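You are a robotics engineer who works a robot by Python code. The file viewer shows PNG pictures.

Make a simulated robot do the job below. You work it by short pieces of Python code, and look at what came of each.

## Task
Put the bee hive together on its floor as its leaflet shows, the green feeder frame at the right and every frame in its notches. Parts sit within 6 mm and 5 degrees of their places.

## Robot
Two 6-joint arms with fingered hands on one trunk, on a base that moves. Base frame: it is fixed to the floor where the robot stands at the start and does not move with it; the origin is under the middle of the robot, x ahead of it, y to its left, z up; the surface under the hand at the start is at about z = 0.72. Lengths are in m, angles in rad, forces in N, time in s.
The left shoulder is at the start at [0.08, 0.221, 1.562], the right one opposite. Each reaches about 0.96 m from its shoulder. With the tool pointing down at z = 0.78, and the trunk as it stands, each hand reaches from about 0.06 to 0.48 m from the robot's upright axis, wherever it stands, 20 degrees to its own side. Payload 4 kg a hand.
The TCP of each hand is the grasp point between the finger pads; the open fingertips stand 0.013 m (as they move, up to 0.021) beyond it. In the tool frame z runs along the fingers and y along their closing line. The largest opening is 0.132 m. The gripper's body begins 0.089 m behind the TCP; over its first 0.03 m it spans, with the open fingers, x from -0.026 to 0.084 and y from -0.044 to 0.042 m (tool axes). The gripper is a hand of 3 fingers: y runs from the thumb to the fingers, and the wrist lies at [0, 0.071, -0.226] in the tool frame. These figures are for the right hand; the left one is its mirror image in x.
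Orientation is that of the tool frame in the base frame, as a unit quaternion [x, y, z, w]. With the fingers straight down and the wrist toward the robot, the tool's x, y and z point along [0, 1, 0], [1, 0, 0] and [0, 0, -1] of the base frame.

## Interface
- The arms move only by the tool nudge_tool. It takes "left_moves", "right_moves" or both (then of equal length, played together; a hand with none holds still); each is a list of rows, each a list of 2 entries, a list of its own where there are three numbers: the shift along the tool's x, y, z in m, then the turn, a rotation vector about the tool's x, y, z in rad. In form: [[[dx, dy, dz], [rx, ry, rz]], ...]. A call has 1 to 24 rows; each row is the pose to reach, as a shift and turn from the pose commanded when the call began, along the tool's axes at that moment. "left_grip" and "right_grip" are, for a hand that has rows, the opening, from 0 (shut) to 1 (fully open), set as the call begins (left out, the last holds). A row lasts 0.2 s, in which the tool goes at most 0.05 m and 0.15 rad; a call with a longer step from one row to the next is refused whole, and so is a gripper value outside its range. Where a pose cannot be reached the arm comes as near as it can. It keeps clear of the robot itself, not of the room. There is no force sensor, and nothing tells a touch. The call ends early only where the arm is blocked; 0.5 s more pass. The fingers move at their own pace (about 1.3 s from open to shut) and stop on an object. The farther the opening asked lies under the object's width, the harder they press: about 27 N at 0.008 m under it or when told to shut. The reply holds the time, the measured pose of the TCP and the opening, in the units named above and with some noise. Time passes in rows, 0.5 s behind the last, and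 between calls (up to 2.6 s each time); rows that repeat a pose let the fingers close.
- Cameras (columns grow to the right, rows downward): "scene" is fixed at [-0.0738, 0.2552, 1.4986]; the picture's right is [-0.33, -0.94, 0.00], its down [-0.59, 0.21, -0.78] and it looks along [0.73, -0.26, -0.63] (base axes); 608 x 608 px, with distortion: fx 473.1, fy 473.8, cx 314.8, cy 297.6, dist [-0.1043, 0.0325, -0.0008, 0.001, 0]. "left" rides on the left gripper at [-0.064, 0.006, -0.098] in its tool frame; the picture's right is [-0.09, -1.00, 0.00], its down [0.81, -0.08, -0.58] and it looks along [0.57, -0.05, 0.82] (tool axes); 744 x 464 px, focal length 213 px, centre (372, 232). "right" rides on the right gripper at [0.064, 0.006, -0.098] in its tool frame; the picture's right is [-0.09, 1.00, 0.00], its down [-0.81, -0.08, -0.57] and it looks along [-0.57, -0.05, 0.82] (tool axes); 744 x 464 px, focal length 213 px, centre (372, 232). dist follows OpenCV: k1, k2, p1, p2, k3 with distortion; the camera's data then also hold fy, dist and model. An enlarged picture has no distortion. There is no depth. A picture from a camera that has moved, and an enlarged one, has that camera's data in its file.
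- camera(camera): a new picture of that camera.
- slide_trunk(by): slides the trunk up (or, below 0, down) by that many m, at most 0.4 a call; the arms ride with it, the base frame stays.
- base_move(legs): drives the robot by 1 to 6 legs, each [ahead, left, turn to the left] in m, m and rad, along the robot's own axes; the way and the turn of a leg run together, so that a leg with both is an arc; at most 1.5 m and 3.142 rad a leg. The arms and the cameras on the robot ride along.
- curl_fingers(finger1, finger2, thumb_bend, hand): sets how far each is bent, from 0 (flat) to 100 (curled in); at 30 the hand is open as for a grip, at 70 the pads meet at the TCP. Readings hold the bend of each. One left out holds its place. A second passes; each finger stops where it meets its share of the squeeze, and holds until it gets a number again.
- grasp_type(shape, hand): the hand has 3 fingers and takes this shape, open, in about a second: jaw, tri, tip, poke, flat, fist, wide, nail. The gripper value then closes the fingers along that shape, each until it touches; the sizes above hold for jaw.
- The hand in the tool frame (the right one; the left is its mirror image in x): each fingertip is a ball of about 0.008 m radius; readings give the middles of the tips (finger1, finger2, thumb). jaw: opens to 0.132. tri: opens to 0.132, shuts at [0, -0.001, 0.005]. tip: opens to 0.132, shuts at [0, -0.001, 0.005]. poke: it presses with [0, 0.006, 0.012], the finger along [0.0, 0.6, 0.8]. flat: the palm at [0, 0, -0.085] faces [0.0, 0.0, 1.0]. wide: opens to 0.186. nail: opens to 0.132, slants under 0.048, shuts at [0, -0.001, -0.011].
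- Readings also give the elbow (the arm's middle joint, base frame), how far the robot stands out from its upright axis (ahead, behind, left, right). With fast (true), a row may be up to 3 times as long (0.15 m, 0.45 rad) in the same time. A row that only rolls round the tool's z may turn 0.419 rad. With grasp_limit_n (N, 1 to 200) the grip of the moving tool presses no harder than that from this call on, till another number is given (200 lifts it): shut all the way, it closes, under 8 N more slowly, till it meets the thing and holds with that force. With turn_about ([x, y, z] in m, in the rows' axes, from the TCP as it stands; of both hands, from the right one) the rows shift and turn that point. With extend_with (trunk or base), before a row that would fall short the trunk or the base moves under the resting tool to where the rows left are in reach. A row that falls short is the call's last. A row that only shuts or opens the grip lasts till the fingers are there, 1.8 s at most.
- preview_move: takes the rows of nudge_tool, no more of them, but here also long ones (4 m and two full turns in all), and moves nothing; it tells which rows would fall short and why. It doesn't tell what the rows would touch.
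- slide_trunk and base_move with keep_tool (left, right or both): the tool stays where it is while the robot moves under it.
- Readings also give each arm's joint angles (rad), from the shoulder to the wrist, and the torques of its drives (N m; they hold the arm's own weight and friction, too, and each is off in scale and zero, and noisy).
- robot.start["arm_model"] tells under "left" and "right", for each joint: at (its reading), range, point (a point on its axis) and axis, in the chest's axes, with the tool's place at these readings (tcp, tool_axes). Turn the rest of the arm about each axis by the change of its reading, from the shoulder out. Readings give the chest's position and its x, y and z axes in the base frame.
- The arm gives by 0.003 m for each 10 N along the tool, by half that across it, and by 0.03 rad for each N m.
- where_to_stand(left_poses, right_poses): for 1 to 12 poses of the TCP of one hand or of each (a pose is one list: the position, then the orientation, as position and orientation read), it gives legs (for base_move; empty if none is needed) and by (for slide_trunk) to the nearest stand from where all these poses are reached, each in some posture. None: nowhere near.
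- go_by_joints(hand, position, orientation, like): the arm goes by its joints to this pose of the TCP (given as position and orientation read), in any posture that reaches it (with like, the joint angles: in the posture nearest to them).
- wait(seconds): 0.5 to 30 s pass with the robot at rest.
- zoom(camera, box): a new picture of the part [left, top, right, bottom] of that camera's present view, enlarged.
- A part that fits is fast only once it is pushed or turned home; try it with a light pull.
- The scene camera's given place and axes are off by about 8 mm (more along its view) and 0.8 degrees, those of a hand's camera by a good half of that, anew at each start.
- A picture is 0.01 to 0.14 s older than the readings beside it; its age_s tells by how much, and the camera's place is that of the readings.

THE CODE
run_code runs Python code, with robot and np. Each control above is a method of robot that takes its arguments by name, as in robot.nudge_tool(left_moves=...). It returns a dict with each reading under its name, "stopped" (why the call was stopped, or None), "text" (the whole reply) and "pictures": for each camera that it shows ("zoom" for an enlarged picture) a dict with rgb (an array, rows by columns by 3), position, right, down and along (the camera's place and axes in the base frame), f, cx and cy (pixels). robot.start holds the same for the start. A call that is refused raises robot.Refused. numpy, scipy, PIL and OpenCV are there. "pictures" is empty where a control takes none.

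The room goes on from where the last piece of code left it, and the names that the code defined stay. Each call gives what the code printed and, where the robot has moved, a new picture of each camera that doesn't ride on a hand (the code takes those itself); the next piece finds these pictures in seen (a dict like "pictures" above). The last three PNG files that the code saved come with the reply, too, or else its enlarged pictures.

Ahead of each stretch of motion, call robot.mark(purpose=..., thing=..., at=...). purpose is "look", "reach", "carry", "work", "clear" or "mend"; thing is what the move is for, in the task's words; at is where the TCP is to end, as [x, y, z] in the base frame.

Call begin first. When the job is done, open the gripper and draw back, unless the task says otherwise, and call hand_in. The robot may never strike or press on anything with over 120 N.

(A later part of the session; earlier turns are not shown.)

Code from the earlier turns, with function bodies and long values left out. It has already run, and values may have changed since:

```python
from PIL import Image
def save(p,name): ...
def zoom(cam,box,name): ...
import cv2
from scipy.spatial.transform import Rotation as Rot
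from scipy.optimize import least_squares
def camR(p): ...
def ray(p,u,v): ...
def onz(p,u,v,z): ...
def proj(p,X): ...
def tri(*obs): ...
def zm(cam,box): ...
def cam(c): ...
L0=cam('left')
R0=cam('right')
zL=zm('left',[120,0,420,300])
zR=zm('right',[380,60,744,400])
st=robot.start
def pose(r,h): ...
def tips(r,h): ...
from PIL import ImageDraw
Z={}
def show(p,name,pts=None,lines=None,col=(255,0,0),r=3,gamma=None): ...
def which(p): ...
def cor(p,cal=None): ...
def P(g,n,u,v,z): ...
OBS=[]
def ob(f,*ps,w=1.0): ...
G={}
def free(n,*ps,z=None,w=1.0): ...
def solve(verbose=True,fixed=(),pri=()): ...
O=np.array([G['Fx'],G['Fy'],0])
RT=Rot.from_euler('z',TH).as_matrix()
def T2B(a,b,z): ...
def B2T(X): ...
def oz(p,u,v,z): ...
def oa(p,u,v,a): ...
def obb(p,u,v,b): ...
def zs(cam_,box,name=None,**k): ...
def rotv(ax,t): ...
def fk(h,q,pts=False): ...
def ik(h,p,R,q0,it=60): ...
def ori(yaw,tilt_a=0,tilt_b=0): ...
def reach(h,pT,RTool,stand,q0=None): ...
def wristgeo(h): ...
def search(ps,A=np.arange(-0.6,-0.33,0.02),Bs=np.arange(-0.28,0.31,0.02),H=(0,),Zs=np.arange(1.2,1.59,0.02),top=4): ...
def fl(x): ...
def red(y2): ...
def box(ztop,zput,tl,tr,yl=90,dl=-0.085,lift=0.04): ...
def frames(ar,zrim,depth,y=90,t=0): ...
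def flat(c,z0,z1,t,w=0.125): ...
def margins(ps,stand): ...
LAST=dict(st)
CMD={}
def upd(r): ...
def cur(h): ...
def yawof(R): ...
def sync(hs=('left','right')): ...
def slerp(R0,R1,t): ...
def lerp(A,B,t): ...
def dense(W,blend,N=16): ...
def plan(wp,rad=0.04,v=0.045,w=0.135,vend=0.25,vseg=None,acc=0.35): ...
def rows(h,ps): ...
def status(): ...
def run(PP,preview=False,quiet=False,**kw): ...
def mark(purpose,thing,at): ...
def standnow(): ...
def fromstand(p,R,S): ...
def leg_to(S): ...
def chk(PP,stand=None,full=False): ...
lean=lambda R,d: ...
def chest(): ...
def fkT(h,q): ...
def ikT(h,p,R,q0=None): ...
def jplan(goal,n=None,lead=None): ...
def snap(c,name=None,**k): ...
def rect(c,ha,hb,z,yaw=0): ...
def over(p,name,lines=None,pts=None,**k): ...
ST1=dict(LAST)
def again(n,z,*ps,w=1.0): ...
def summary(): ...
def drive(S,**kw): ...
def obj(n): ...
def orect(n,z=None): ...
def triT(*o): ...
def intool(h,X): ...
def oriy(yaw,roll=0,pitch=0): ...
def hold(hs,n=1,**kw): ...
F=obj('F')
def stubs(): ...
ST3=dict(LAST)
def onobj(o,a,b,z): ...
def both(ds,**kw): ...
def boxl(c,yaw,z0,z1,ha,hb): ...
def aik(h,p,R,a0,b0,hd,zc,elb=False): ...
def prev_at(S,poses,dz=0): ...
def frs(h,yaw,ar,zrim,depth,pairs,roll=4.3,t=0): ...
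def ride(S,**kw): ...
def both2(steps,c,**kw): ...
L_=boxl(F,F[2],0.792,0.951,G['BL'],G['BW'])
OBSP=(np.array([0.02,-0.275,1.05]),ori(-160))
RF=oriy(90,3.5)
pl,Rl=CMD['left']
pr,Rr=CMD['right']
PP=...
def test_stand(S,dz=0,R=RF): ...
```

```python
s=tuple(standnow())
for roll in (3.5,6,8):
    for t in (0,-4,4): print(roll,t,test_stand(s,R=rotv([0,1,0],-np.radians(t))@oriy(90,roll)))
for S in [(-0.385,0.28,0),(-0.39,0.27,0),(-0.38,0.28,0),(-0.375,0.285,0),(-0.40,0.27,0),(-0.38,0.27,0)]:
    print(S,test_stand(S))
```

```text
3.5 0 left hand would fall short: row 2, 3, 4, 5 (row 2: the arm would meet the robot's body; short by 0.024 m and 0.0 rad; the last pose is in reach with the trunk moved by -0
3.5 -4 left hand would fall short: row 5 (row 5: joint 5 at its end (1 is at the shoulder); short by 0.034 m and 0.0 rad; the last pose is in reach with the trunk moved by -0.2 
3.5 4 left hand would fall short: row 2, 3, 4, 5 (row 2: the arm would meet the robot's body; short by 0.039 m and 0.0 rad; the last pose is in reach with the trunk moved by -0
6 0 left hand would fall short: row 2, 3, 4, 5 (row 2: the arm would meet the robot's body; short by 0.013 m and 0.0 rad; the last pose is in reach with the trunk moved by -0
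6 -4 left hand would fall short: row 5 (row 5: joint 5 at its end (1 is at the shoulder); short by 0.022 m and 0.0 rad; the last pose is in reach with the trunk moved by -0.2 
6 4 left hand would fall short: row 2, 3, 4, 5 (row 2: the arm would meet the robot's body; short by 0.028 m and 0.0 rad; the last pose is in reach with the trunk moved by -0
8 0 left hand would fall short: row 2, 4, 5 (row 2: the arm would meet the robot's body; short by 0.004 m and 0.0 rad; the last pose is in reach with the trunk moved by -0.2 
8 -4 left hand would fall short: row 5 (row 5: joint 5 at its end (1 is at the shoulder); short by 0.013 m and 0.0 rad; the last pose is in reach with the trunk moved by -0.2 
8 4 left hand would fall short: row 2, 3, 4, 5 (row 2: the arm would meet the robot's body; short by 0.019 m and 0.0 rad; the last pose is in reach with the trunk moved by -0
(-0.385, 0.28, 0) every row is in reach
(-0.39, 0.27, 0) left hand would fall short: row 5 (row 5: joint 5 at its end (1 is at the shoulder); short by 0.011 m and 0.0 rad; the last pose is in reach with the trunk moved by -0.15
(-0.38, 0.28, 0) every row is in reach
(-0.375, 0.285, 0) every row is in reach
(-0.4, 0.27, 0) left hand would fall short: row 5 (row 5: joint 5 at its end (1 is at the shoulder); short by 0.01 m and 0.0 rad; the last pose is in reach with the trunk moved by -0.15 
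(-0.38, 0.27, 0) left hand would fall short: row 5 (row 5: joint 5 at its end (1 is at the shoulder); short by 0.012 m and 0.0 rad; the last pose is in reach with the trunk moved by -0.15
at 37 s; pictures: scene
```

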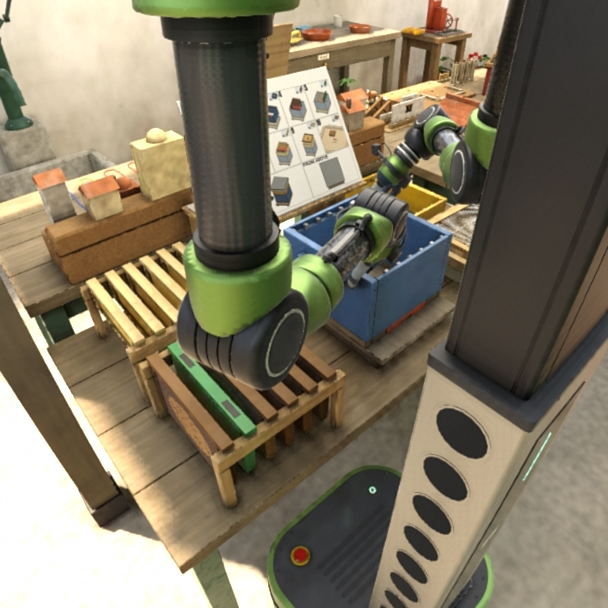

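```python
S3=(-0.378,0.287,standnow()[2])
fs=lambda p,R:fromstand(p,R,S3)
pl,Rl=CMD['left']; pr,Rr=CMD['right']
PP=plan({'left':[(pl+[-0.008,0,0.06],Rl),(np.array([-0.075,0.28,0.98]),slerp(Rl,RF,0.5)),fs(np.array([-0.083,0.523,0.92]),RF)],
         'right':[(pr+[-0.008,0,0.06],Rr),(np.array([0.06,-0.21,1.025]),ori(-120,14)),fs(*OBSP)]},rad=[0.03,0.07])
chk(PP); r=run(PP,preview=True)
if 'every row' in r['text']:
    mark('clear','blue brood box',pl+[-0.008,0,0.06])
    hold(['left','right'],left_grip=0.24,right_grip=0.28,quiet=True)
    mark('reach','brown brood frame',(-0.083,0.523,0.882))
    r=run(PP)
    if not r['stopped']:
        ride(S3)
        Z['L6']=snap('left'); over(Z['L6'],'z1.png',sum([rect((-0.083,0.3075+0.0432*i),.125,.0107,.882) for i in range(6)],[]))
        Z['R6']=snap('right'); over(Z['R6'],'z2.png',rect(F,G['BL'],G['BW'],0.9445))
```

```text
left min margin 0.08 at row 13 of 13; max pitch 1.72; min elbow z 1.19
right min margin 0.09 at row 4 of 13; max pitch 1.88; min elbow z 1.19
13 rows; every row is in reach
left fingertips at the last pose, as now bent (base frame): [[0.475, 0.306, 0.918], [0.453, 0.297, 0.918], [0.475, 0.274, 0.919]]
right fingertips at the last pose, as now bent (base frame): [[0.866, -0.429, 1.045], [0.85, -0.411, 1.045], [0.879, -0.401, 1.046]]
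13 rows
left [-0.0705  0.5094  0.9224] yaw 89.9 w 0.0308 err [-0.0048  0.0031  0.0024] [-0.004  0.001 -0.002] q [ 0.337 -0.407  1.943  0.607 -1.745  1.271]
right [ 0.0353 -0.2871  1.0512] yaw -159.9 w 0.0362 err [-0.0021  0.0046  0.0012] [0.004 0.001 0.001] q [ 0.967  0.182  1.724  0.675 -1.669  1.981]
base [-0.3606  0.2702] 0.57 chest z 1.5619 t 42.2
left [-0.0842  0.5227  0.9237] yaw 89.6 w 0.0308 err [-0.001  -0.0014  0.0037] [ 0.001  0.004 -0.   ] q [ 0.335 -0.407  1.941  0.607 -1.744  1.272]
right [ 0.0205 -0.2748  1.048 ] yaw -159.9 w 0.0362 err [ 0.0055 -0.0003 -0.002 ] [0.007 0.004 0.007] q [ 0.967  0.182  1.723  0.675 -1.669  1.981]
base [-0.3796  0.2898] 0.23 chest z 1.5628 t 43.4
at 43 s; pictures: scene, z1.png, z2.png
```

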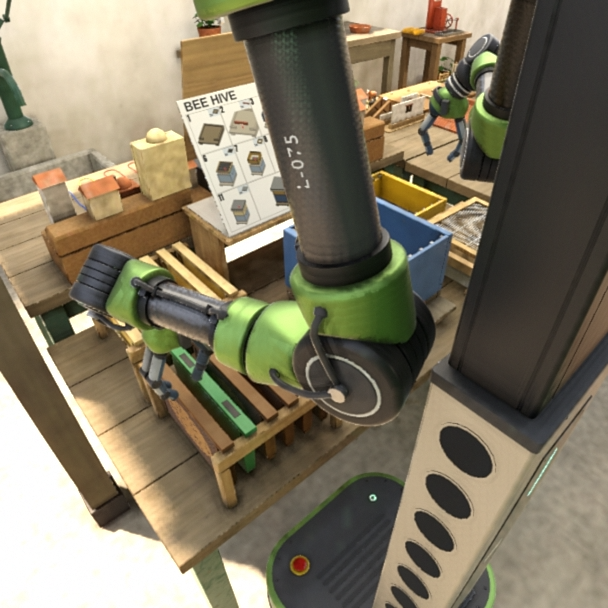

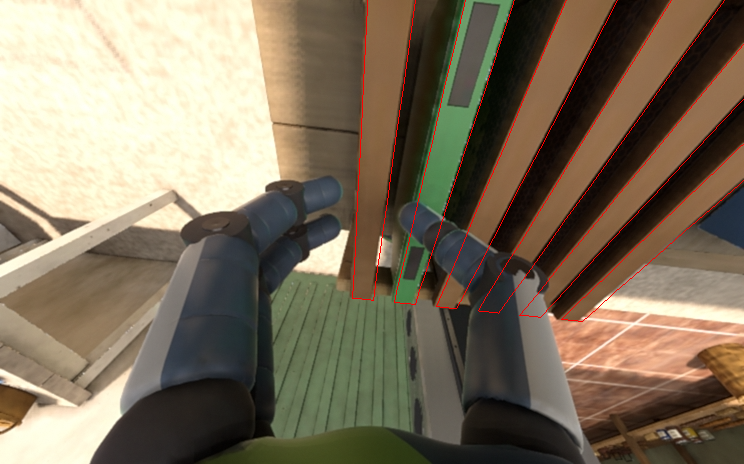

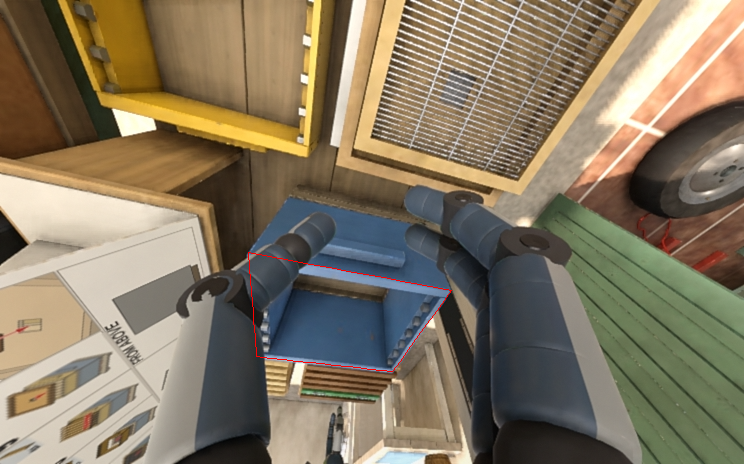

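```python
from scipy.ndimage import map_coordinates, gaussian_filter1d
def T2Bv(X): return O+np.asarray(X)@RT.T
def zoom_on(c,pts,pad=6,full=None):
    full=full or snap(c); uv=proj(cor(full),T2Bv(pts)); H,W=full['rgb'].shape[:2]
    lo=np.maximum(uv.min(0)-pad,0); hi=np.minimum(uv.max(0)+pad,[W,H])
    ctr=(lo+hi)/2; w=max(hi[0]-lo[0],(hi[1]-lo[1])*W/H,W/7); h=w*H/W
    w=min(w,W);h=min(h,H)
    x0=np.clip(ctr[0]-w/2,0,W-w); y0=np.clip(ctr[1]-h/2,0,H-h)
    return zs(c,[round(x0),round(y0),min(W,round(x0+w)),min(H,round(y0+h))])
def sample(p,X):
    uv=proj(cor(p),T2Bv(X.reshape(-1,3))); 
    return np.stack([map_coordinates(p['rgb'][...,k].astype(float),[uv[:,1]-0.5,uv[:,0]-0.5],order=1,cval=0) for k in range(3)],-1).reshape(X.shape)
def ortho(p,ar,br,z,size=600,step=0.01,gamma=0.75,marks=()):
    "top view: +a up, +b left"
    s=size/max(ar[1]-ar[0],br[1]-br[0]); H=int((ar[1]-ar[0])*s); W=int((br[1]-br[0])*s)
    a=ar[1]-(np.arange(H)+.5)/s; b=br[1]-(np.arange(W)+.5)/s
    X=np.stack(np.broadcast_arrays(a[:,None],b[None,:],np.array(z)),-1)
    im=Image.fromarray((255*(sample(p,X)/255)**gamma).astype(np.uint8)); d=ImageDraw.Draw(im)
    for x in np.arange(np.ceil(ar[0]/step-1e-6),ar[1]/step)*step:
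        y=(ar[1]-x)*s; d.line([0,y,8,y],fill=(255,255,0)); d.line([W-8,y,W,y],fill=(255,255,0)); d.text((10,y-5),'%d'%round(x*1000),fill=(255,255,0))
    for x in np.arange(np.ceil(br[0]/step-1e-6),br[1]/step)*step:
        y=(br[1]-x)*s; d.line([y,0,y,8],fill=(255,255,0)); d.line([y,H-8,y,H],fill=(255,255,0)); d.text((y-8,10),'%d'%round(x*1000),fill=(255,255,0))
    for A,Bq in marks:
        A=B2T(A);Bq=B2T(Bq); d.line([(br[1]-A[1])*s,(ar[1]-A[0])*s,(br[1]-Bq[1])*s,(ar[1]-Bq[0])*s],fill=(255,0,0))
    return im
def oview(c,ar,br,z,**k):
    p=zoom_on(c,[(a,b,z) for a in ar for b in br]); return ortho(p,ar,br,z,**k)
def side(ims,name):
    W=sum(i.width for i in ims)+6*(len(ims)-1); H=max(i.height for i in ims); o=Image.new('RGB',(W,H),(255,255,255)); x=0
    for i in ims: o.paste(i,(x,0)); x+=i.width+6
    o.save(name)
def edges(p,A,Bq,n,rng=0.004,res=0.0001,top=3):
    "offsets (mm) along n of the strongest colour edges parallel to A-B"
    A=np.array(A,float);Bq=np.array(Bq,float); t=np.linspace(0,1,30); o=np.arange(-rng,rng,res)
    X=A+t[:,None,None]*(Bq-A)+o[None,:,None]*np.array(n,float)
    pr=np.sqrt(sample(p,X)+4).mean(0); g=np.linalg.norm(gaussian_filter1d(pr,3,axis=0,order=1),axis=1)
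    pk=[i for i in range(1,len(g)-1) if g[i]>g[i-1] and g[i]>=g[i+1]]; pk.sort(key=lambda i:-g[i])
    return [(round(o[i]*1000,1),round(float(g[i]),2)) for i in pk[:top]]
side([oview('left',(-0.06,0.01),(0.46,0.55),0.882,size=450),oview('left',(-0.23,-0.16),(0.46,0.55),0.882,size=450)],'z1.png')
side([oview('right',(0.09,0.15),(0.0,0.15),0.9445,size=560),oview('right',(-0.15,-0.09),(0.0,0.15),0.9445,size=560)],'z2.png')
Z['q1']=zs('scene',[370,190,460,280]); over(Z['q1'],'z3.png',rect(F,G['BL'],G['BW'],0.9445))
```

```text
at 43 s; pictures: z1.png, z2.png, z3.png
```

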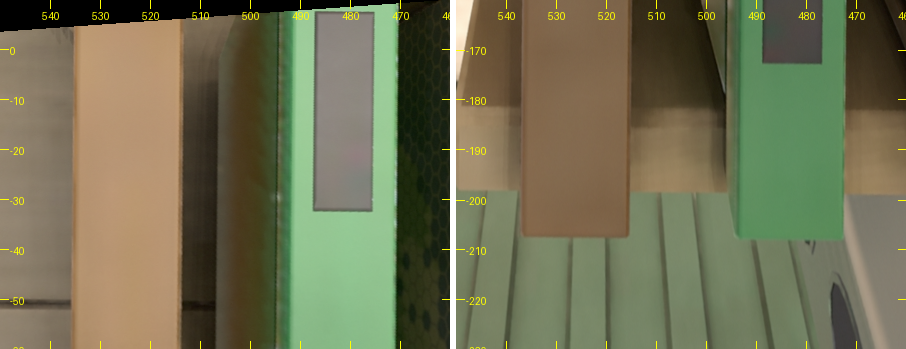

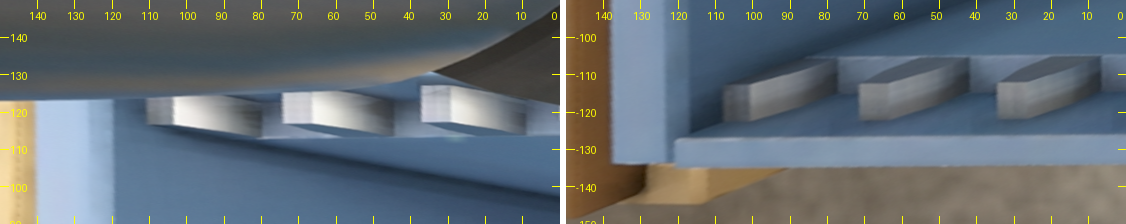

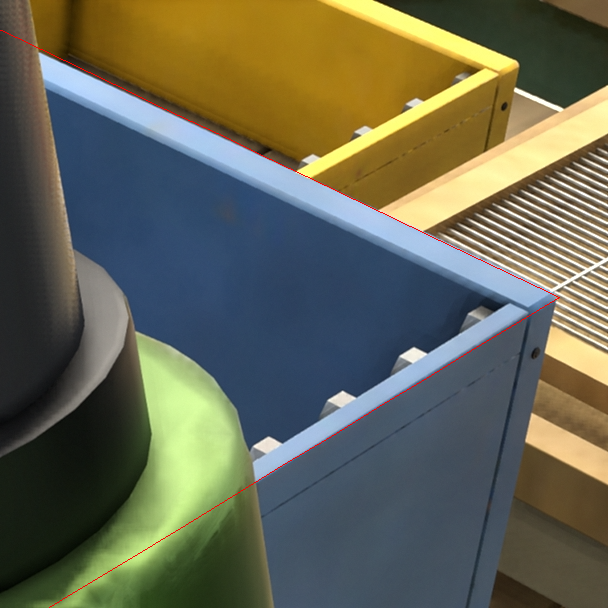

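```python
def still(h,n): return [CMD[h]]*n
sync(['left'])
RFp=oriy(90-0.4,3.5)
PP=plan({'left':[((-0.0825,0.528,0.897),RFp),((-0.0825,0.528,0.883),RFp)]},v=0.015,rad=0.005)
PP['right']=still('right',len(PP['left']))
run(PP,right_grip=1.0)
print(B2T(tips(LAST,'left')))
zs('left',[290,140,490,265],'z1.png',gamma=0.8); zs('scene',[135,340,215,420],'z2.png'); snap('right','z3.png');
```

```text
5 rows
left [-0.0844  0.5301  0.8833] yaw 89.9 w 0.0328 err [-0.0019  0.0021  0.0003] [-0.004  0.001  0.005] q [ 0.353 -0.375  1.799  0.597 -1.662  1.194]
right [ 0.0194 -0.2715  1.0493] yaw -160.1 w 0.131 err [ 0.0044  0.0031 -0.0007] [0.006 0.003 0.005] q [ 0.965  0.182  1.723  0.675 -1.669  1.981]
base [-0.38    0.2902] 0.23 chest z 1.563 t 45.4
[[-0.0725  0.5546  0.8798]
 [-0.0968  0.554   0.8781]
 [-0.0851  0.5055  0.878 ]]
at 45 s; pictures: scene, z1.png, z2.png, z3.png
```

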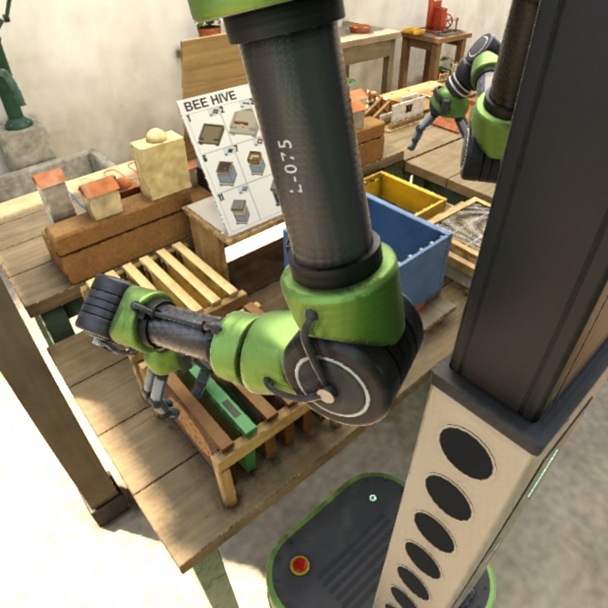

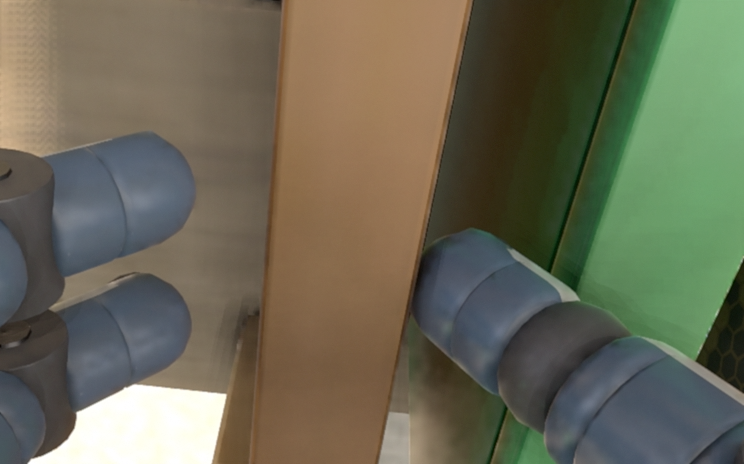

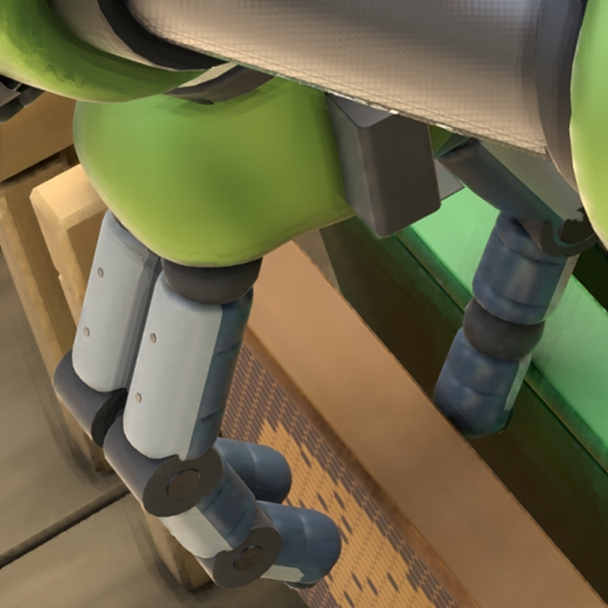

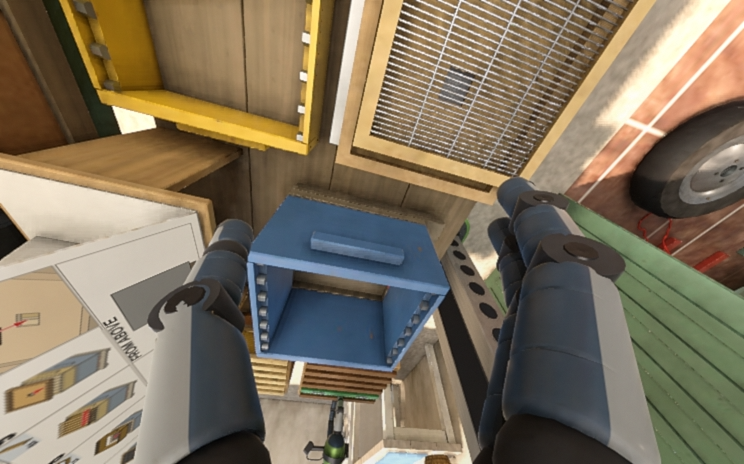

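```python
def tcp_of(p):
    "TCP pose (table frame) that belongs to a hand camera's picture"
    h=p['cam']; ref={'left':(L0,pose(st,'left')),'right':(R0,pose(st,'right'))}[h]
    Rc0=camR(ref[0]); p0,R0_=ref[1]; Rm=R0_.T@Rc0; tm=R0_.T@(np.array(ref[0]['position'])-p0)
    R=camR(p)@Rm.T; return B2T(np.array(p['position'])-R@tm),RT.T@R
mark('carry','brown brood frame',(0.001,-0.057,0.94))
hold(['left'],left_grip=0,grasp_limit_n=14)
print(B2T(tips(LAST,'left')))
for i in range(4):
    p=snap('left'); print(tcp_of(p)[0],yawof(tcp_of(p)[1]))
Z['g1']=zs('left',[290,140,490,265],'z1.png',gamma=0.8)
side([oview('left',(-0.06,0.01),(0.48,0.57),0.882,size=450),oview('left',(-0.23,-0.16),(0.48,0.57),0.882,size=450)],'z2.png')
zs('scene',[195,400,295,500],'z3.png')
```

```text
1 rows
left [-0.0844  0.5301  0.883 ] yaw 89.9 w 0.0189 err [-0.0019  0.0021  0.    ] [-0.003  0.003  0.005] q [ 0.353 -0.375  1.798  0.597 -1.662  1.196]
right [ 0.0198 -0.2716  1.0493] yaw -160.1 w 0.131 err [ 0.0048  0.003  -0.0007] [0.006 0.003 0.005] q [ 0.965  0.183  1.721  0.675 -1.667  1.981]
base [-0.38    0.2902] 0.23 chest z 1.563 t 47.1
[[-0.0722  0.5411  0.8788]
 [-0.0959  0.5423  0.8788]
 [-0.0841  0.5074  0.8785]]
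[-0.0869  0.5308  0.8847] 89.72585732354783
[-0.0869  0.5308  0.8847] 89.72585732354783
[-0.0869  0.5308  0.8847] 89.72585732354783
[-0.0869  0.5308  0.8847] 89.72585732354783
at 47 s; pictures: scene, z1.png, z2.png, z3.png
```

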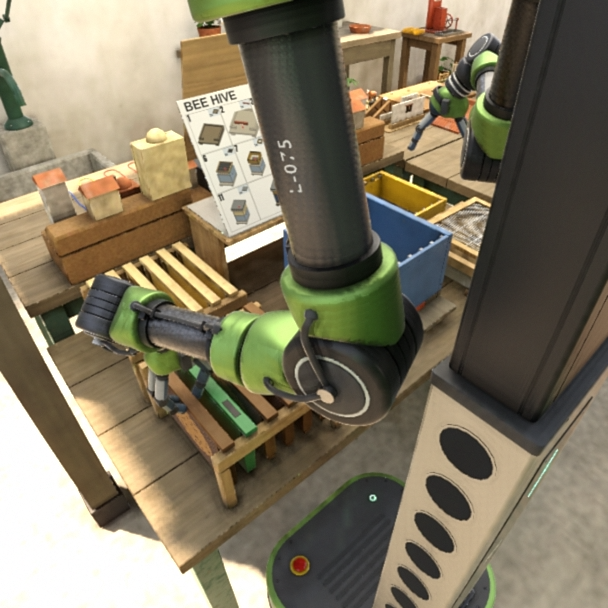

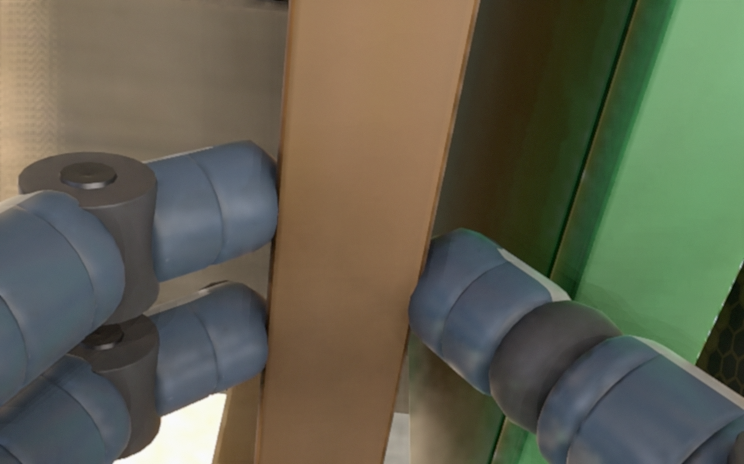

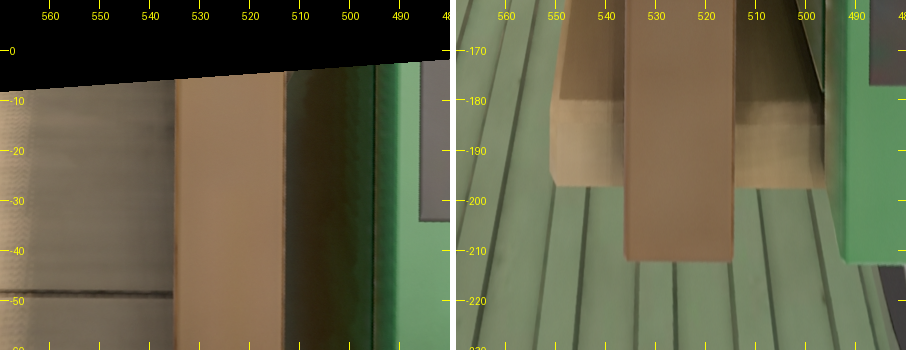

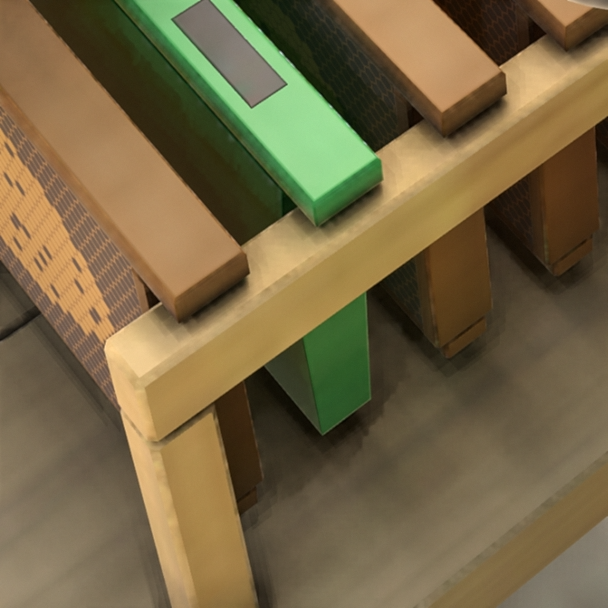

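```python
for i in range(3):
    r=robot.camera(camera='left'); p=r['pictures']['left']; p['cam']='left'
    print([k for k in r if k not in LAST], r.get('time'), r.get('left_position'), r.get('left_orientation'), r.get('robot x, y, heading'),p['position'],p['age_s'])
print(LAST['left_position'],LAST['left_orientation'],LAST['robot x, y, heading'])
pL,RL_=pose(LAST,'left'); print(RL_.T@(p['position']-pL), RL_.T@camR(p))
pL,RL_=pose(st,'left'); print(RL_.T@(L0['position']-pL), RL_.T@camR(L0))
pL,RL_=pose(ST3,'left'); print(RL_.T@(Z['h4']['position']-pL), RL_.T@camR(Z['h4']))
pL,RL_=pose(ST1,'left'); print(RL_.T@(Z['L1']['position']-pL), RL_.T@camR(Z['L1']))
print(r['text'][:1500])
```

```text
['taken'] None None None None [0.5044 0.3242 0.9824] 0.034
['taken'] None None None None [0.5044 0.3242 0.9824] 0.034
['taken'] None None None None [0.5044 0.3242 0.9824] 0.034
[0.4471, 0.3008, 0.883] [-0.192, 0.981, 0.028, -0.007] [0.2646, -0.0333, 0.393]
[-0.0616  0.0058 -0.0994] [[-0.0914  0.8152  0.572 ]
 [-0.9958 -0.0752 -0.0519]
 [ 0.0008 -0.5743  0.8186]]
[-0.0642  0.0053 -0.0977] [[-0.0936  0.8142  0.573 ]
 [-0.9956 -0.0765 -0.054 ]
 [-0.0001 -0.5755  0.8178]]
[-0.0644  0.0045 -0.1005] [[-0.0902  0.8166  0.5701]
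 [-0.9959 -0.0721 -0.0544]
 [-0.0034 -0.5727  0.8198]]
[-0.0659  0.0061 -0.0983] [[-0.0914  0.8154  0.5716]
 [-0.9958 -0.0745 -0.053 ]
 [-0.0006 -0.574   0.8188]]
taken
at 47 s; pictures: none, as the robot has not moved
```

```python
p0=snap('left')
upd(robot.wait(seconds=0.5)); p1=snap('left')
print(cur('left')[0],tcp_of(p0)[0],tcp_of(p1)[0],fkT('left',LAST['left_joint angles'])[0])
g0=cv2.cvtColor(p0['rgb'],cv2.COLOR_RGB2GRAY).astype(np.float32); g1=cv2.cvtColor(p1['rgb'],cv2.COLOR_RGB2GRAY).astype(np.float32)
print(cv2.phaseCorrelate(g0[:180,400:700],g1[:180,400:700]))
pr_=snap('right'); print(cur('right')[0],tcp_of(pr_)[0],tcp_of(Z['R6'])[0])
Z['g2']=zs('scene',[195,400,295,500]); print(oz('g2',172,294,0.882),oz('g2',246,250,0.882))
```

```text
[-0.0845  0.5301  0.883 ] [-0.0869  0.5308  0.8847] [-0.0868  0.5309  0.8847] [-0.0886  0.5311  0.8839]
((-0.022770405363104373, 0.15436207442330385), 0.8482500938132957)
[ 0.0198 -0.2716  1.0494] [ 0.0208 -0.2685  1.0504] [ 0.023  -0.2709  1.0481]
[-0.2045  0.5344  0.882 ] [-0.2065  0.5131  0.882 ]
at 48 s; pictures: scene, 209_zoom.png
```

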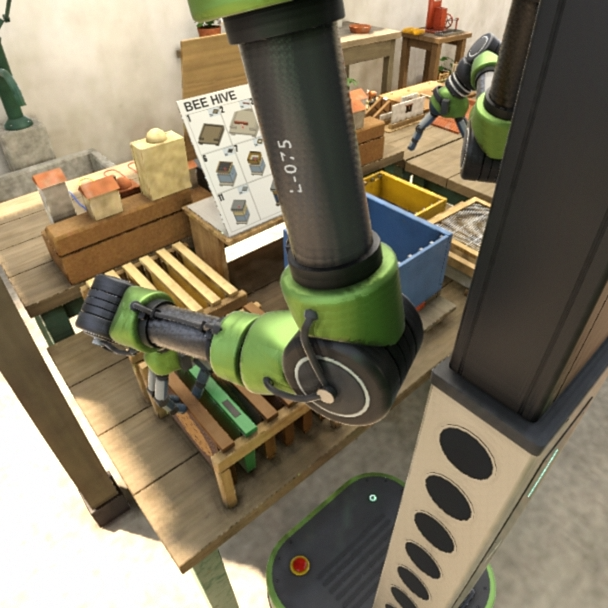

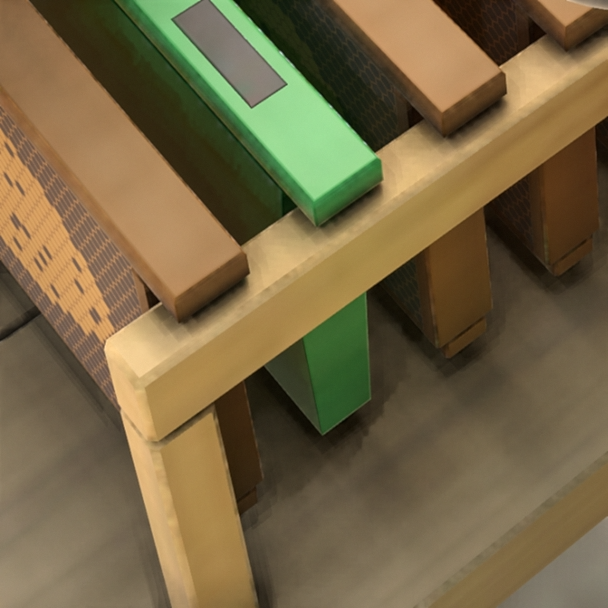

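```python
MOUNT={}
for h,pic,sx in (('left',L0,-1),('right',R0,1)):
    MOUNT[h]=(np.array([0.064*sx,0.006,-0.098]),pose(st,h)[1].T@camR(pic))
def rebase(p,r=None,posT=None):
    h=p['cam']
    if h=='scene': return p
    p.setdefault('raw',{k:p[k] for k in('position','right','down','along')})
    tm,Rm=MOUNT[h]
    if posT is None: pp,R=pose(r or LAST,h)
    else: pp,R=T2B(*posT),camR(p)@Rm.T
    p['position']=pp+R@tm; p['right'],p['down'],p['along']=(R@Rm).T
    return p
def snap(c,name=None,**k):
    p=cam(c); p['cam']=c; rebase(p)
    if name: show(p,name,**k)
    return p
def zs(cam_,box,name=None,**k):
    p=zm(cam_,box); p['cam']=cam_; rebase(p)
    if name: show(p,name,**k)
    return p
def rms():
    return np.sqrt(np.mean([np.sum(((proj(cor(p),f(G))[0]-[u,v])*w)**2) for f,p,u,v,w in OBS]))
for su,sv,o in [(-1,1,(363,444)),(1,1,(321,440)),(1,-1,(346,24)),(-1,-1,(431,33))]:
    ob(lambda g,su=su,sv=sv:P(g,'D',su*g['DW'],sv*g['DL'],g['Dz']),('Ld',*o),w=0.7)
ob(lambda g:P(g,'B',-g['BW'],-g['BL'],g['Bz1']),('Lg',33,255),w=0.6); ob(lambda g:P(g,'B',g['BW'],-g['BL'],g['Bz1']),('Lg',692,293),w=0.6)
ob(lambda g:P(g,'F',g['FS'],-g['FL'],g['Fz1']),('h5',455,217),w=0.5)
solve(verbose=False); print('picture poses',rms()); summary()
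for k in ['l1','l2','l3','r1','r2','r3']: rebase(Z[k],st)
for p in (L0,R0,zL,zR): rebase(p,st)
for k in ['R1','L1','Ra','Rb','Rc','La','Lb']: rebase(Z[k],ST1)
for k in ['L2','Lc']: rebase(Z[k],posT=(0.0508,0.1977,0.9643))
for k in ['R2','Rd','Re']: rebase(Z[k],posT=(0.2740,-0.4776,1.0817))
rebase(Z['Ld'],posT=(0.0525,0.2007,0.7376)); rebase(Z['Lg'],posT=(0.1305,-0.2276,1.0173)); rebase(Z['L6'],posT=(-0.0842,0.5227,0.9237))
solve(verbose=False); print('reading poses',rms()); summary()
side([ortho(Z['L6'],(-0.23,-0.16),(0.46,0.55),G['zfr'],size=450),oview('left',(-0.23,-0.16),(0.46,0.55),G['zfr'],size=450)],'z2.png')
print(oz('g2',172,294,G['zfr']),oz('g2',246,250,G['zfr']))
```

```text
picture poses 1.7631596299052328
F [ 0.002  -0.0002] yaw 0.07 {'FW': 0.1338, 'FL': 0.134, 'Fz1': 0.7856, 'Fz0': 0.7657, 'FA': 0.0496, 'FS': 0.071, 'FSw': 0.0154}
C [-0.0758 -0.3548] yaw -0.55 {'CW': 0.134, 'CL': 0.1347, 'Cz1': 0.8211, 'Cz0': 0.7958, 'Cr': 0.0183}
E [-0.0964 -0.3883] yaw -1.28 {'EW': 0.1312, 'EL': 0.136, 'Ez1': 0.8338, 'Er': 0.0181}
R [-0.0765 -0.3916] yaw -0.62 {'RW': 0.152, 'RL': 0.1508, 'Rz0': 0.7448}
B [ 0.2417 -0.3536] yaw 0.24 {'BW': 0.1336, 'BL': 0.1351, 'Bz1': 0.9704, 'Bz0': 0.8115}
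D [0.052  0.2001] yaw -2.92 {'DW': 0.0088, 'DL': 0.0681, 'Dz': 0.7398}
{'zg': 0.8819, 'zfr': 0.8813, 'zt': 0.7211} {'scene': array([-0.0039,  0.001 , -0.0107, -0.0157,  0.0053,  0.0013]), 'left': array([-0.0003,  0.0026,  0.0046, -0.0025,  0.0012,  0.006 ]), 'right': array([-0.0002, -0.0009,  0.0041,  0.0068,  0.0086, -0.0023])}
reading poses 1.6973252257049727
F [ 0.0022 -0.0017] yaw 0.01 {'FW': 0.1338, 'FL': 0.1344, 'Fz1': 0.7846, 'Fz0': 0.7649, 'FA': 0.0496, 'FS': 0.071, 'FSw': 0.0155}
C [-0.0755 -0.3561] yaw -0.40 {'CW': 0.1341, 'CL': 0.1348, 'Cz1': 0.82, 'Cz0': 0.7945, 'Cr': 0.0183}
E [-0.0963 -0.3893] yaw -1.27 {'EW': 0.1305, 'EL': 0.1362, 'Ez1': 0.8326, 'Er': 0.0181}
R [-0.0762 -0.393 ] yaw -0.52 {'RW': 0.1518, 'RL': 0.1511, 'Rz0': 0.743}
B [ 0.2419 -0.3544] yaw 0.30 {'BW': 0.1339, 'BL': 0.1351, 'Bz1': 0.969, 'Bz0': 0.8101}
D [0.052  0.1997] yaw -2.92 {'DW': 0.0088, 'DL': 0.0682, 'Dz': 0.7391}
{'zg': 0.8817, 'zfr': 0.8809, 'zt': 0.7195} {'scene': array([-0.0018, -0.0025, -0.0113, -0.0189,  0.004 ,  0.0018]), 'left': array([-0.0006,  0.0009,  0.0031, -0.0063, -0.0011,  0.0052]), 'right': array([ 0.0011, -0.0022,  0.0051,  0.0048,  0.009 , -0.0053])}
[-0.2041  0.5334  0.8809] [-0.2061  0.512   0.8809]
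at 48 s; pictures: z2.png
```

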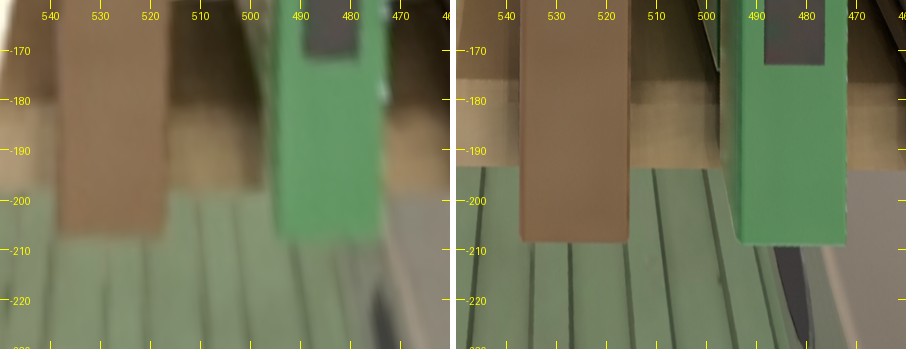

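```python
RIM=0.9445; BOX=np.array([0.0012,-0.001,0.0])
def carry_plan(bslot,offa,offb,dyaw,rim,depth,top_off=-0.0015,clear=0.004,r_in=0.035,zlift=None):
    p,R=CMD['left']; Rn=rotv([0,0,1],np.radians(dyaw)+BOX[2])@R
    a=BOX[0]-offa; b=BOX[1]+bslot-offb; zh=rim+depth+0.02-top_off
    zl=zlift or 0.882+depth+0.022
    hov=np.array([a,b,rim+clear+0.0095-top_off])
    W=[(np.array([p[0],p[1],zl]),R),(np.array([a,max(0.22,b+0.1),zh]),Rn),(np.array([a,b,zh]),Rn),(hov,Rn)]
    return plan({'left':W},rad=[0.022,0.06,r_in],v=0.046,vseg=[0.036,0.046,0.046,0.036],acc=0.3)
sync(['left'])
PP=carry_plan(-0.057,0.002,-0.0055,0.5,RIM,0.14)
chk(PP); r=run(PP,preview=True); print(np.array([p for p,R in PP['left']]))
```

```text
left min margin -0.04 at row 5 of 23; max pitch 2.01; min elbow z 1.19
23 rows; every row is in reach
left fingertips at the last pose, as now bent (base frame): [[0.752, -0.193, 0.956], [0.73, -0.202, 0.956], [0.753, -0.228, 0.956]]
[[-0.0845  0.5301  0.903 ]
 [-0.0845  0.5301  0.937 ]
 [-0.0845  0.5301  0.9723]
 [-0.0845  0.5301  1.0077]
 [-0.0827  0.5233  1.0414]
 [-0.0719  0.4834  1.0533]
 [-0.0604  0.4406  1.0619]
 [-0.0488  0.3978  1.0705]
 [-0.0372  0.3549  1.079 ]
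 [-0.0257  0.3121  1.0876]
 [-0.0142  0.2692  1.0961]
 [-0.0055  0.2254  1.1025]
 [-0.0013  0.1805  1.1057]
 [-0.0008  0.1354  1.106 ]
 [-0.0008  0.0902  1.106 ]
 [-0.0008  0.045   1.106 ]
 [-0.0008 -0.0002  1.106 ]
 [-0.0008 -0.0409  1.0997]
 [-0.0008 -0.0525  1.0678]
 [-0.0008 -0.0525  1.0324]
 [-0.0008 -0.0525  0.9974]
 [-0.0008 -0.0525  0.9718]
 [-0.0008 -0.0525  0.9595]]
at 48 s; pictures: scene
```

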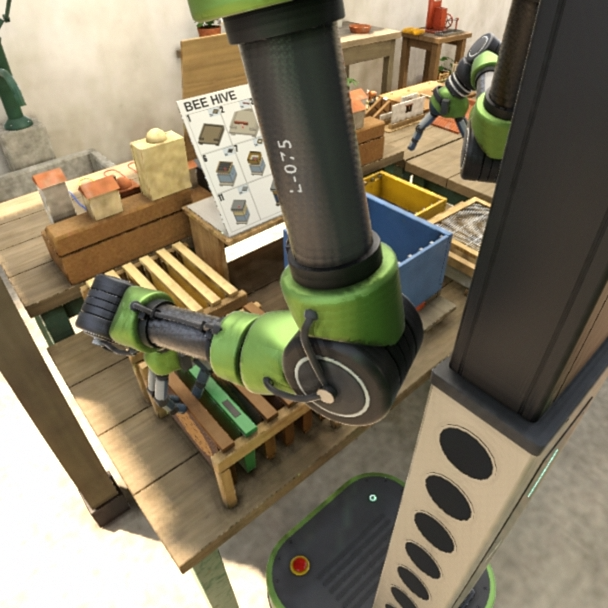

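```python
def carry_plan(bslot,offa,offb,dyaw,rim,depth,top_off=-0.0015,clear=0.004,r_in=0.035,zlift=None,enter=True):
    p,R=CMD['left']; Rn=rotv([0,0,1],np.radians(dyaw)+BOX[2])@R
    a=BOX[0]-offa; b=BOX[1]+bslot-offb; zh=rim+depth+0.02-top_off
    zl=zlift or 0.882+depth+0.022
    hov=np.array([a,b,rim+clear+0.0095-top_off])
    W=[(np.array([p[0],p[1],zl]),R),(np.array([a,max(0.22,b+0.1),zh]),Rn),(np.array([a,b,zh-(0 if enter else 0.008)]),Rn),(hov,Rn)]
    if not enter: return plan({'left':W[:3]},rad=[0.022,0.06],v=0.046,vseg=[0.034,0.046,0.046],acc=0.3)
    return plan({'left':W},rad=[0.022,0.06,r_in],v=0.046,vseg=[0.034,0.046,0.046,0.036],acc=0.3)
PP=carry_plan(-0.057,0.002,-0.0055,0.5,RIM,0.14,enter=False)
run(PP)
print(B2T(tips(LAST,'left')))
def boxtop(rim=None,B_=None):
    c=BOX if B_ is None else B_; rim=rim or RIM
    return rect(c,0.1348,0.1338,rim,c[2])+rect(c,0.1275,0.118,rim,c[2])
Z['m1']=snap('left'); over(Z['m1'],'z1.png',boxtop())
Z['m2']=snap('right'); over(Z['m2'],'z2.png',boxtop())
Z['m3']=zs('scene',[290,110,470,290]); over(Z['m3'],'z3.png',boxtop())
```

```text
20 rows
left [-0.0015 -0.05    1.0978] yaw 90.2 w 0.0177 err [-0.0007  0.0025 -0.0002] [-0.002 -0.002 -0.001] q [-1.035  0.59   1.258  0.325 -1.288  2.606]
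right [ 0.0192 -0.2721  1.0498] yaw -160.1 w 0.131 err [ 0.0042  0.0025 -0.0002] [0.006 0.003 0.005] q [ 0.965  0.18   1.726  0.675 -1.669  1.983]
base [-0.38    0.2902] 0.23 chest z 1.5613 t 53.1
[[ 0.0097 -0.0396  1.0926]
 [-0.0139 -0.0405  1.0936]
 [-0.0011 -0.0727  1.0933]]
at 53 s; pictures: scene, z1.png, z2.png, z3.png
```

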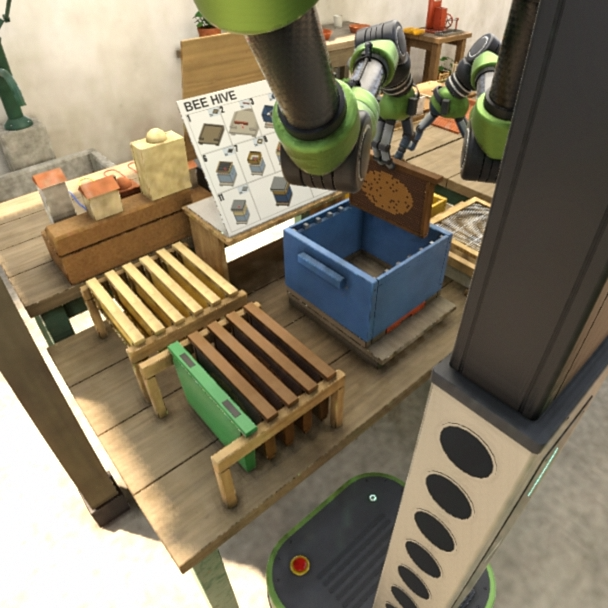

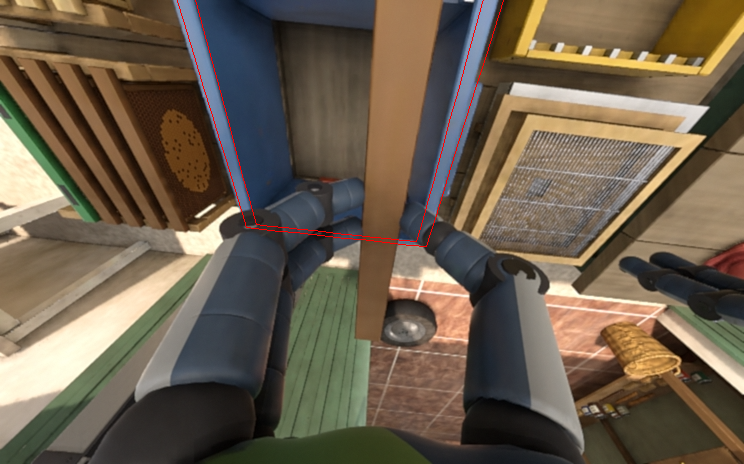

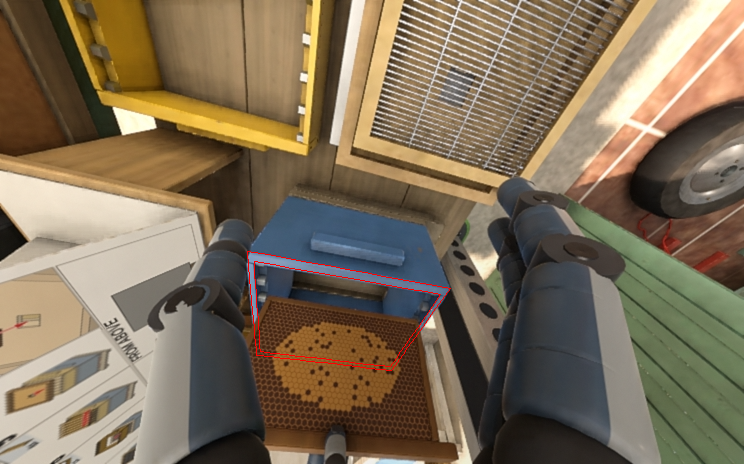

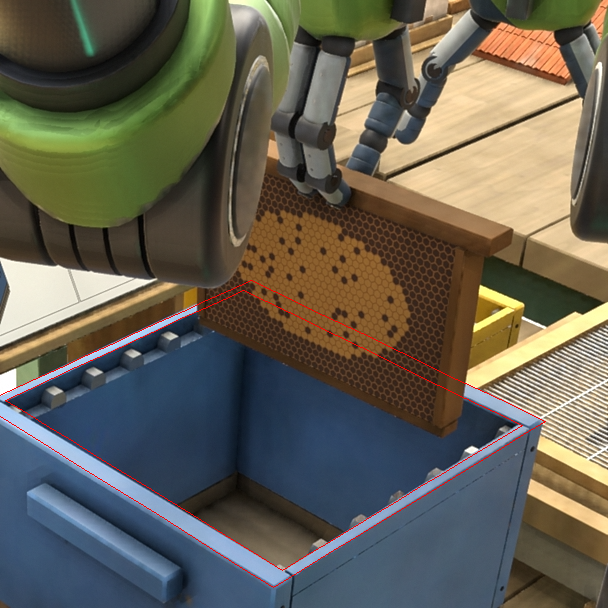

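```python
Z['m4']=zs('right',[230,240,490,464]); show(Z['m4'],'z1.png',gamma=0.7)
print('right cam',obb('m2',421,321,-0.066),obb('m2',267,298,-0.066),obb('m2',458,459,-0.067))
print('scene',obb('m3',443,436,-0.047),obb('m3',197,330,-0.047),obb('m3',492,237,-0.045),obb('m3',513,229,-0.067),obb('m3',492,254,-0.045))
print(triT(('m3',513,229),('m2',458,459)),triT(('m3',457,429),('m2',421,321)))
zt_=cur('left')[0][2]-0.0015
side([oview('left',(0.02,0.08),(-0.09,-0.02),zt_,size=400),oview('left',(-0.15,-0.09),(-0.09,-0.02),zt_,size=400)],'z2.png')
```

```text
right cam [-0.1156 -0.066   0.9551] [ 0.1094 -0.066   0.9563] [-0.1235 -0.067   1.1003]
scene [-0.1134 -0.047   0.9611] [ 0.1076 -0.047   0.9461] [-0.1239 -0.045   1.103 ] [-0.1231 -0.067   1.1006] [-0.1259 -0.045   1.093 ]
(array([-0.123 , -0.0674,  1.1004]), [0.0002, 0.0002]) (array([-0.1125, -0.0672,  0.9568]), [0.0021, 0.0021])
at 53 s; pictures: z1.png, z2.png
```

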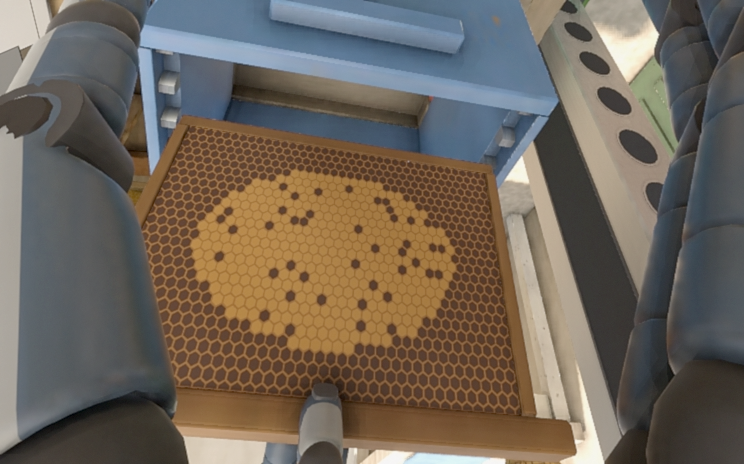

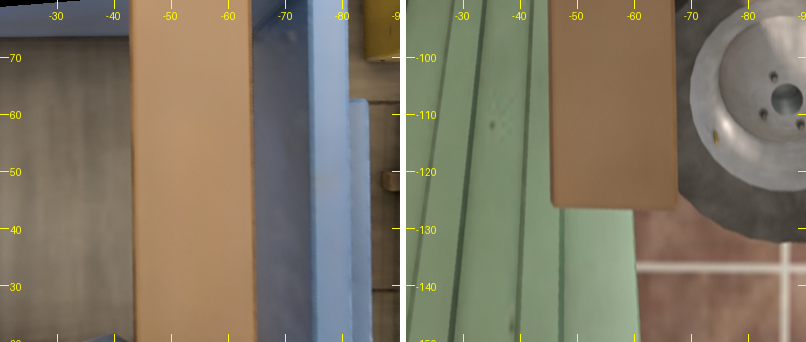

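```python
Z['m5']=zs('scene',[340,150,450,260],'z1.png',gamma=0.8)
Z['m6']=zs('left',[300,0,500,125],'z2.png'); Z['m7']=zs('left',[305,280,435,361],'z3.png')
```

```text
at 53 s; pictures: z1.png, z2.png, z3.png
```

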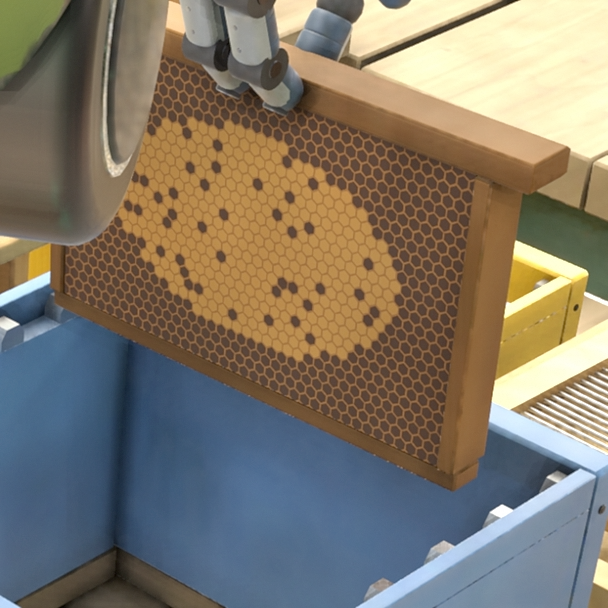

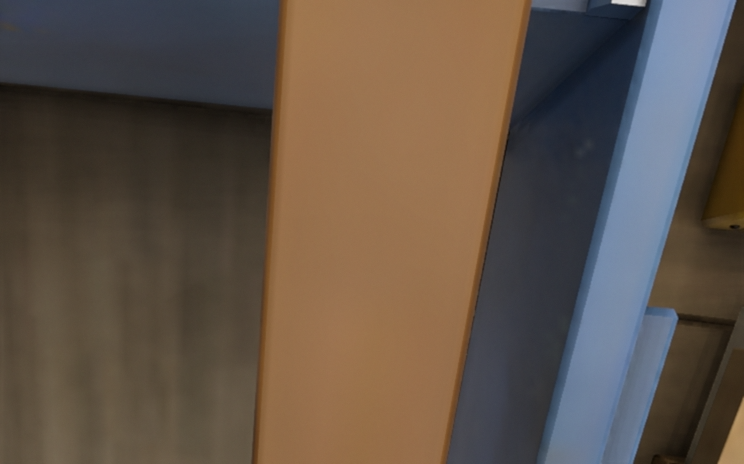

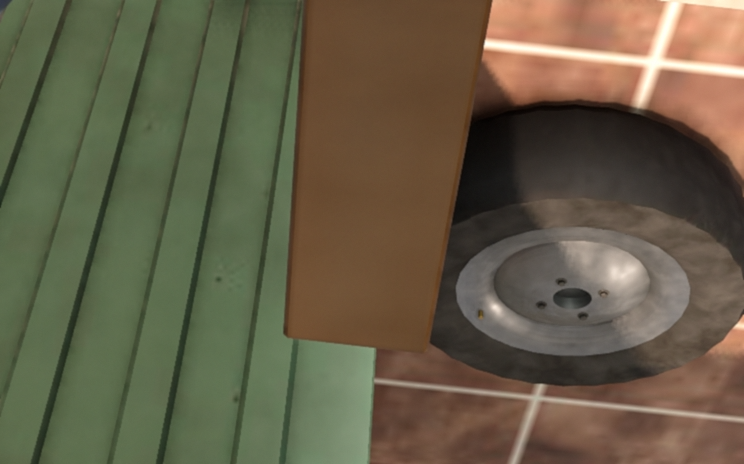

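```python
def pj(p,X): return proj(cor(Z[p] if isinstance(p,str) else p),T2Bv(np.atleast_2d(X)))
def fres(x):
    c=x[:3];R=Rot.from_rotvec(x[3:6]).as_matrix(); Lb,dep,t,wb,wbb=x[6:11]; w=0.011; L=0.125
    W=lambda a,b,z:c+R@[a,b,z]
    o=[('m5',W(-L,w,0),(534,164)),('m5',W(-L,-w,0),(571,147)),('m5',W(-L,w,-t),(531,194)),('m5',W(-L,-w,-t),(566,176)),
       ('m5',W(-Lb,wbb,-dep),(453,491)),('m5',W(-Lb,-wbb,-dep),(478,476)),('m5',W(Lb,wbb,-dep),(55,304)),('m5',W(-Lb,wb,-t),(493,184)),
       ('m4',W(Lb,-wbb,-dep),(181,115)),('m4',W(-Lb,-wbb,-dep),(490,165)),('m4',W(-L,-w,-t),(569,422)),('m4',W(-Lb,-wb,-t),(536,417)),
       ('m7',W(-L,w,0),(283,337)),('m7',W(-L,-w,0),(428,352))]
    r=[v for p,X,uv in o for v in (pj(p,X)[0]-uv)]
    for s,uv in [(1,(281,2)),(1,(252,462)),(-1,(532,2)),(-1,(448,462))]:
        A,Bq=pj('m6',[W(0,s*w,-0.001),W(0.08,s*w,-0.001)]); d=(Bq-A)/np.linalg.norm(Bq-A); r.append(d[0]*(uv[1]-A[1])-d[1]*(uv[0]-A[0]))
    return np.array(r)
s_=least_squares(fres,[0,-0.056,1.096,0,0,0,0.111,0.14,0.0095,0.01,0.008],x_scale=0.01)
print(s_.x,np.degrees(s_.x[3:6]),s_.fun.round(1)); print(cur('left'))
```

```text
[ 0.0024 -0.0547  1.096  -0.0273  0.0211  0.0163  0.1091  0.143   0.0094  0.0108  0.0076] [-1.5659  1.2075  0.9364] [-2.7  7.4 -2.8  4.  -3.2  1.9 -1.6 -0.7  1.   0.7 -0.3  0.5 -1.8 -1.5 -1.5 -2.3  2.9 -0.   1.8  0.6 -2.3 -1.1  0.3  1.3  2.1  1.4  2.   3.8  0.7 -0.6 -0.8
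  0.5]
(array([-0.0015, -0.05  ,  1.0978]), array([[-1.    , -0.0038, -0.0014],
       [-0.0039,  0.9985,  0.0553],
       [ 0.0012,  0.0553, -0.9985]]))
at 53 s; pictures: none, as the robot has not moved
```

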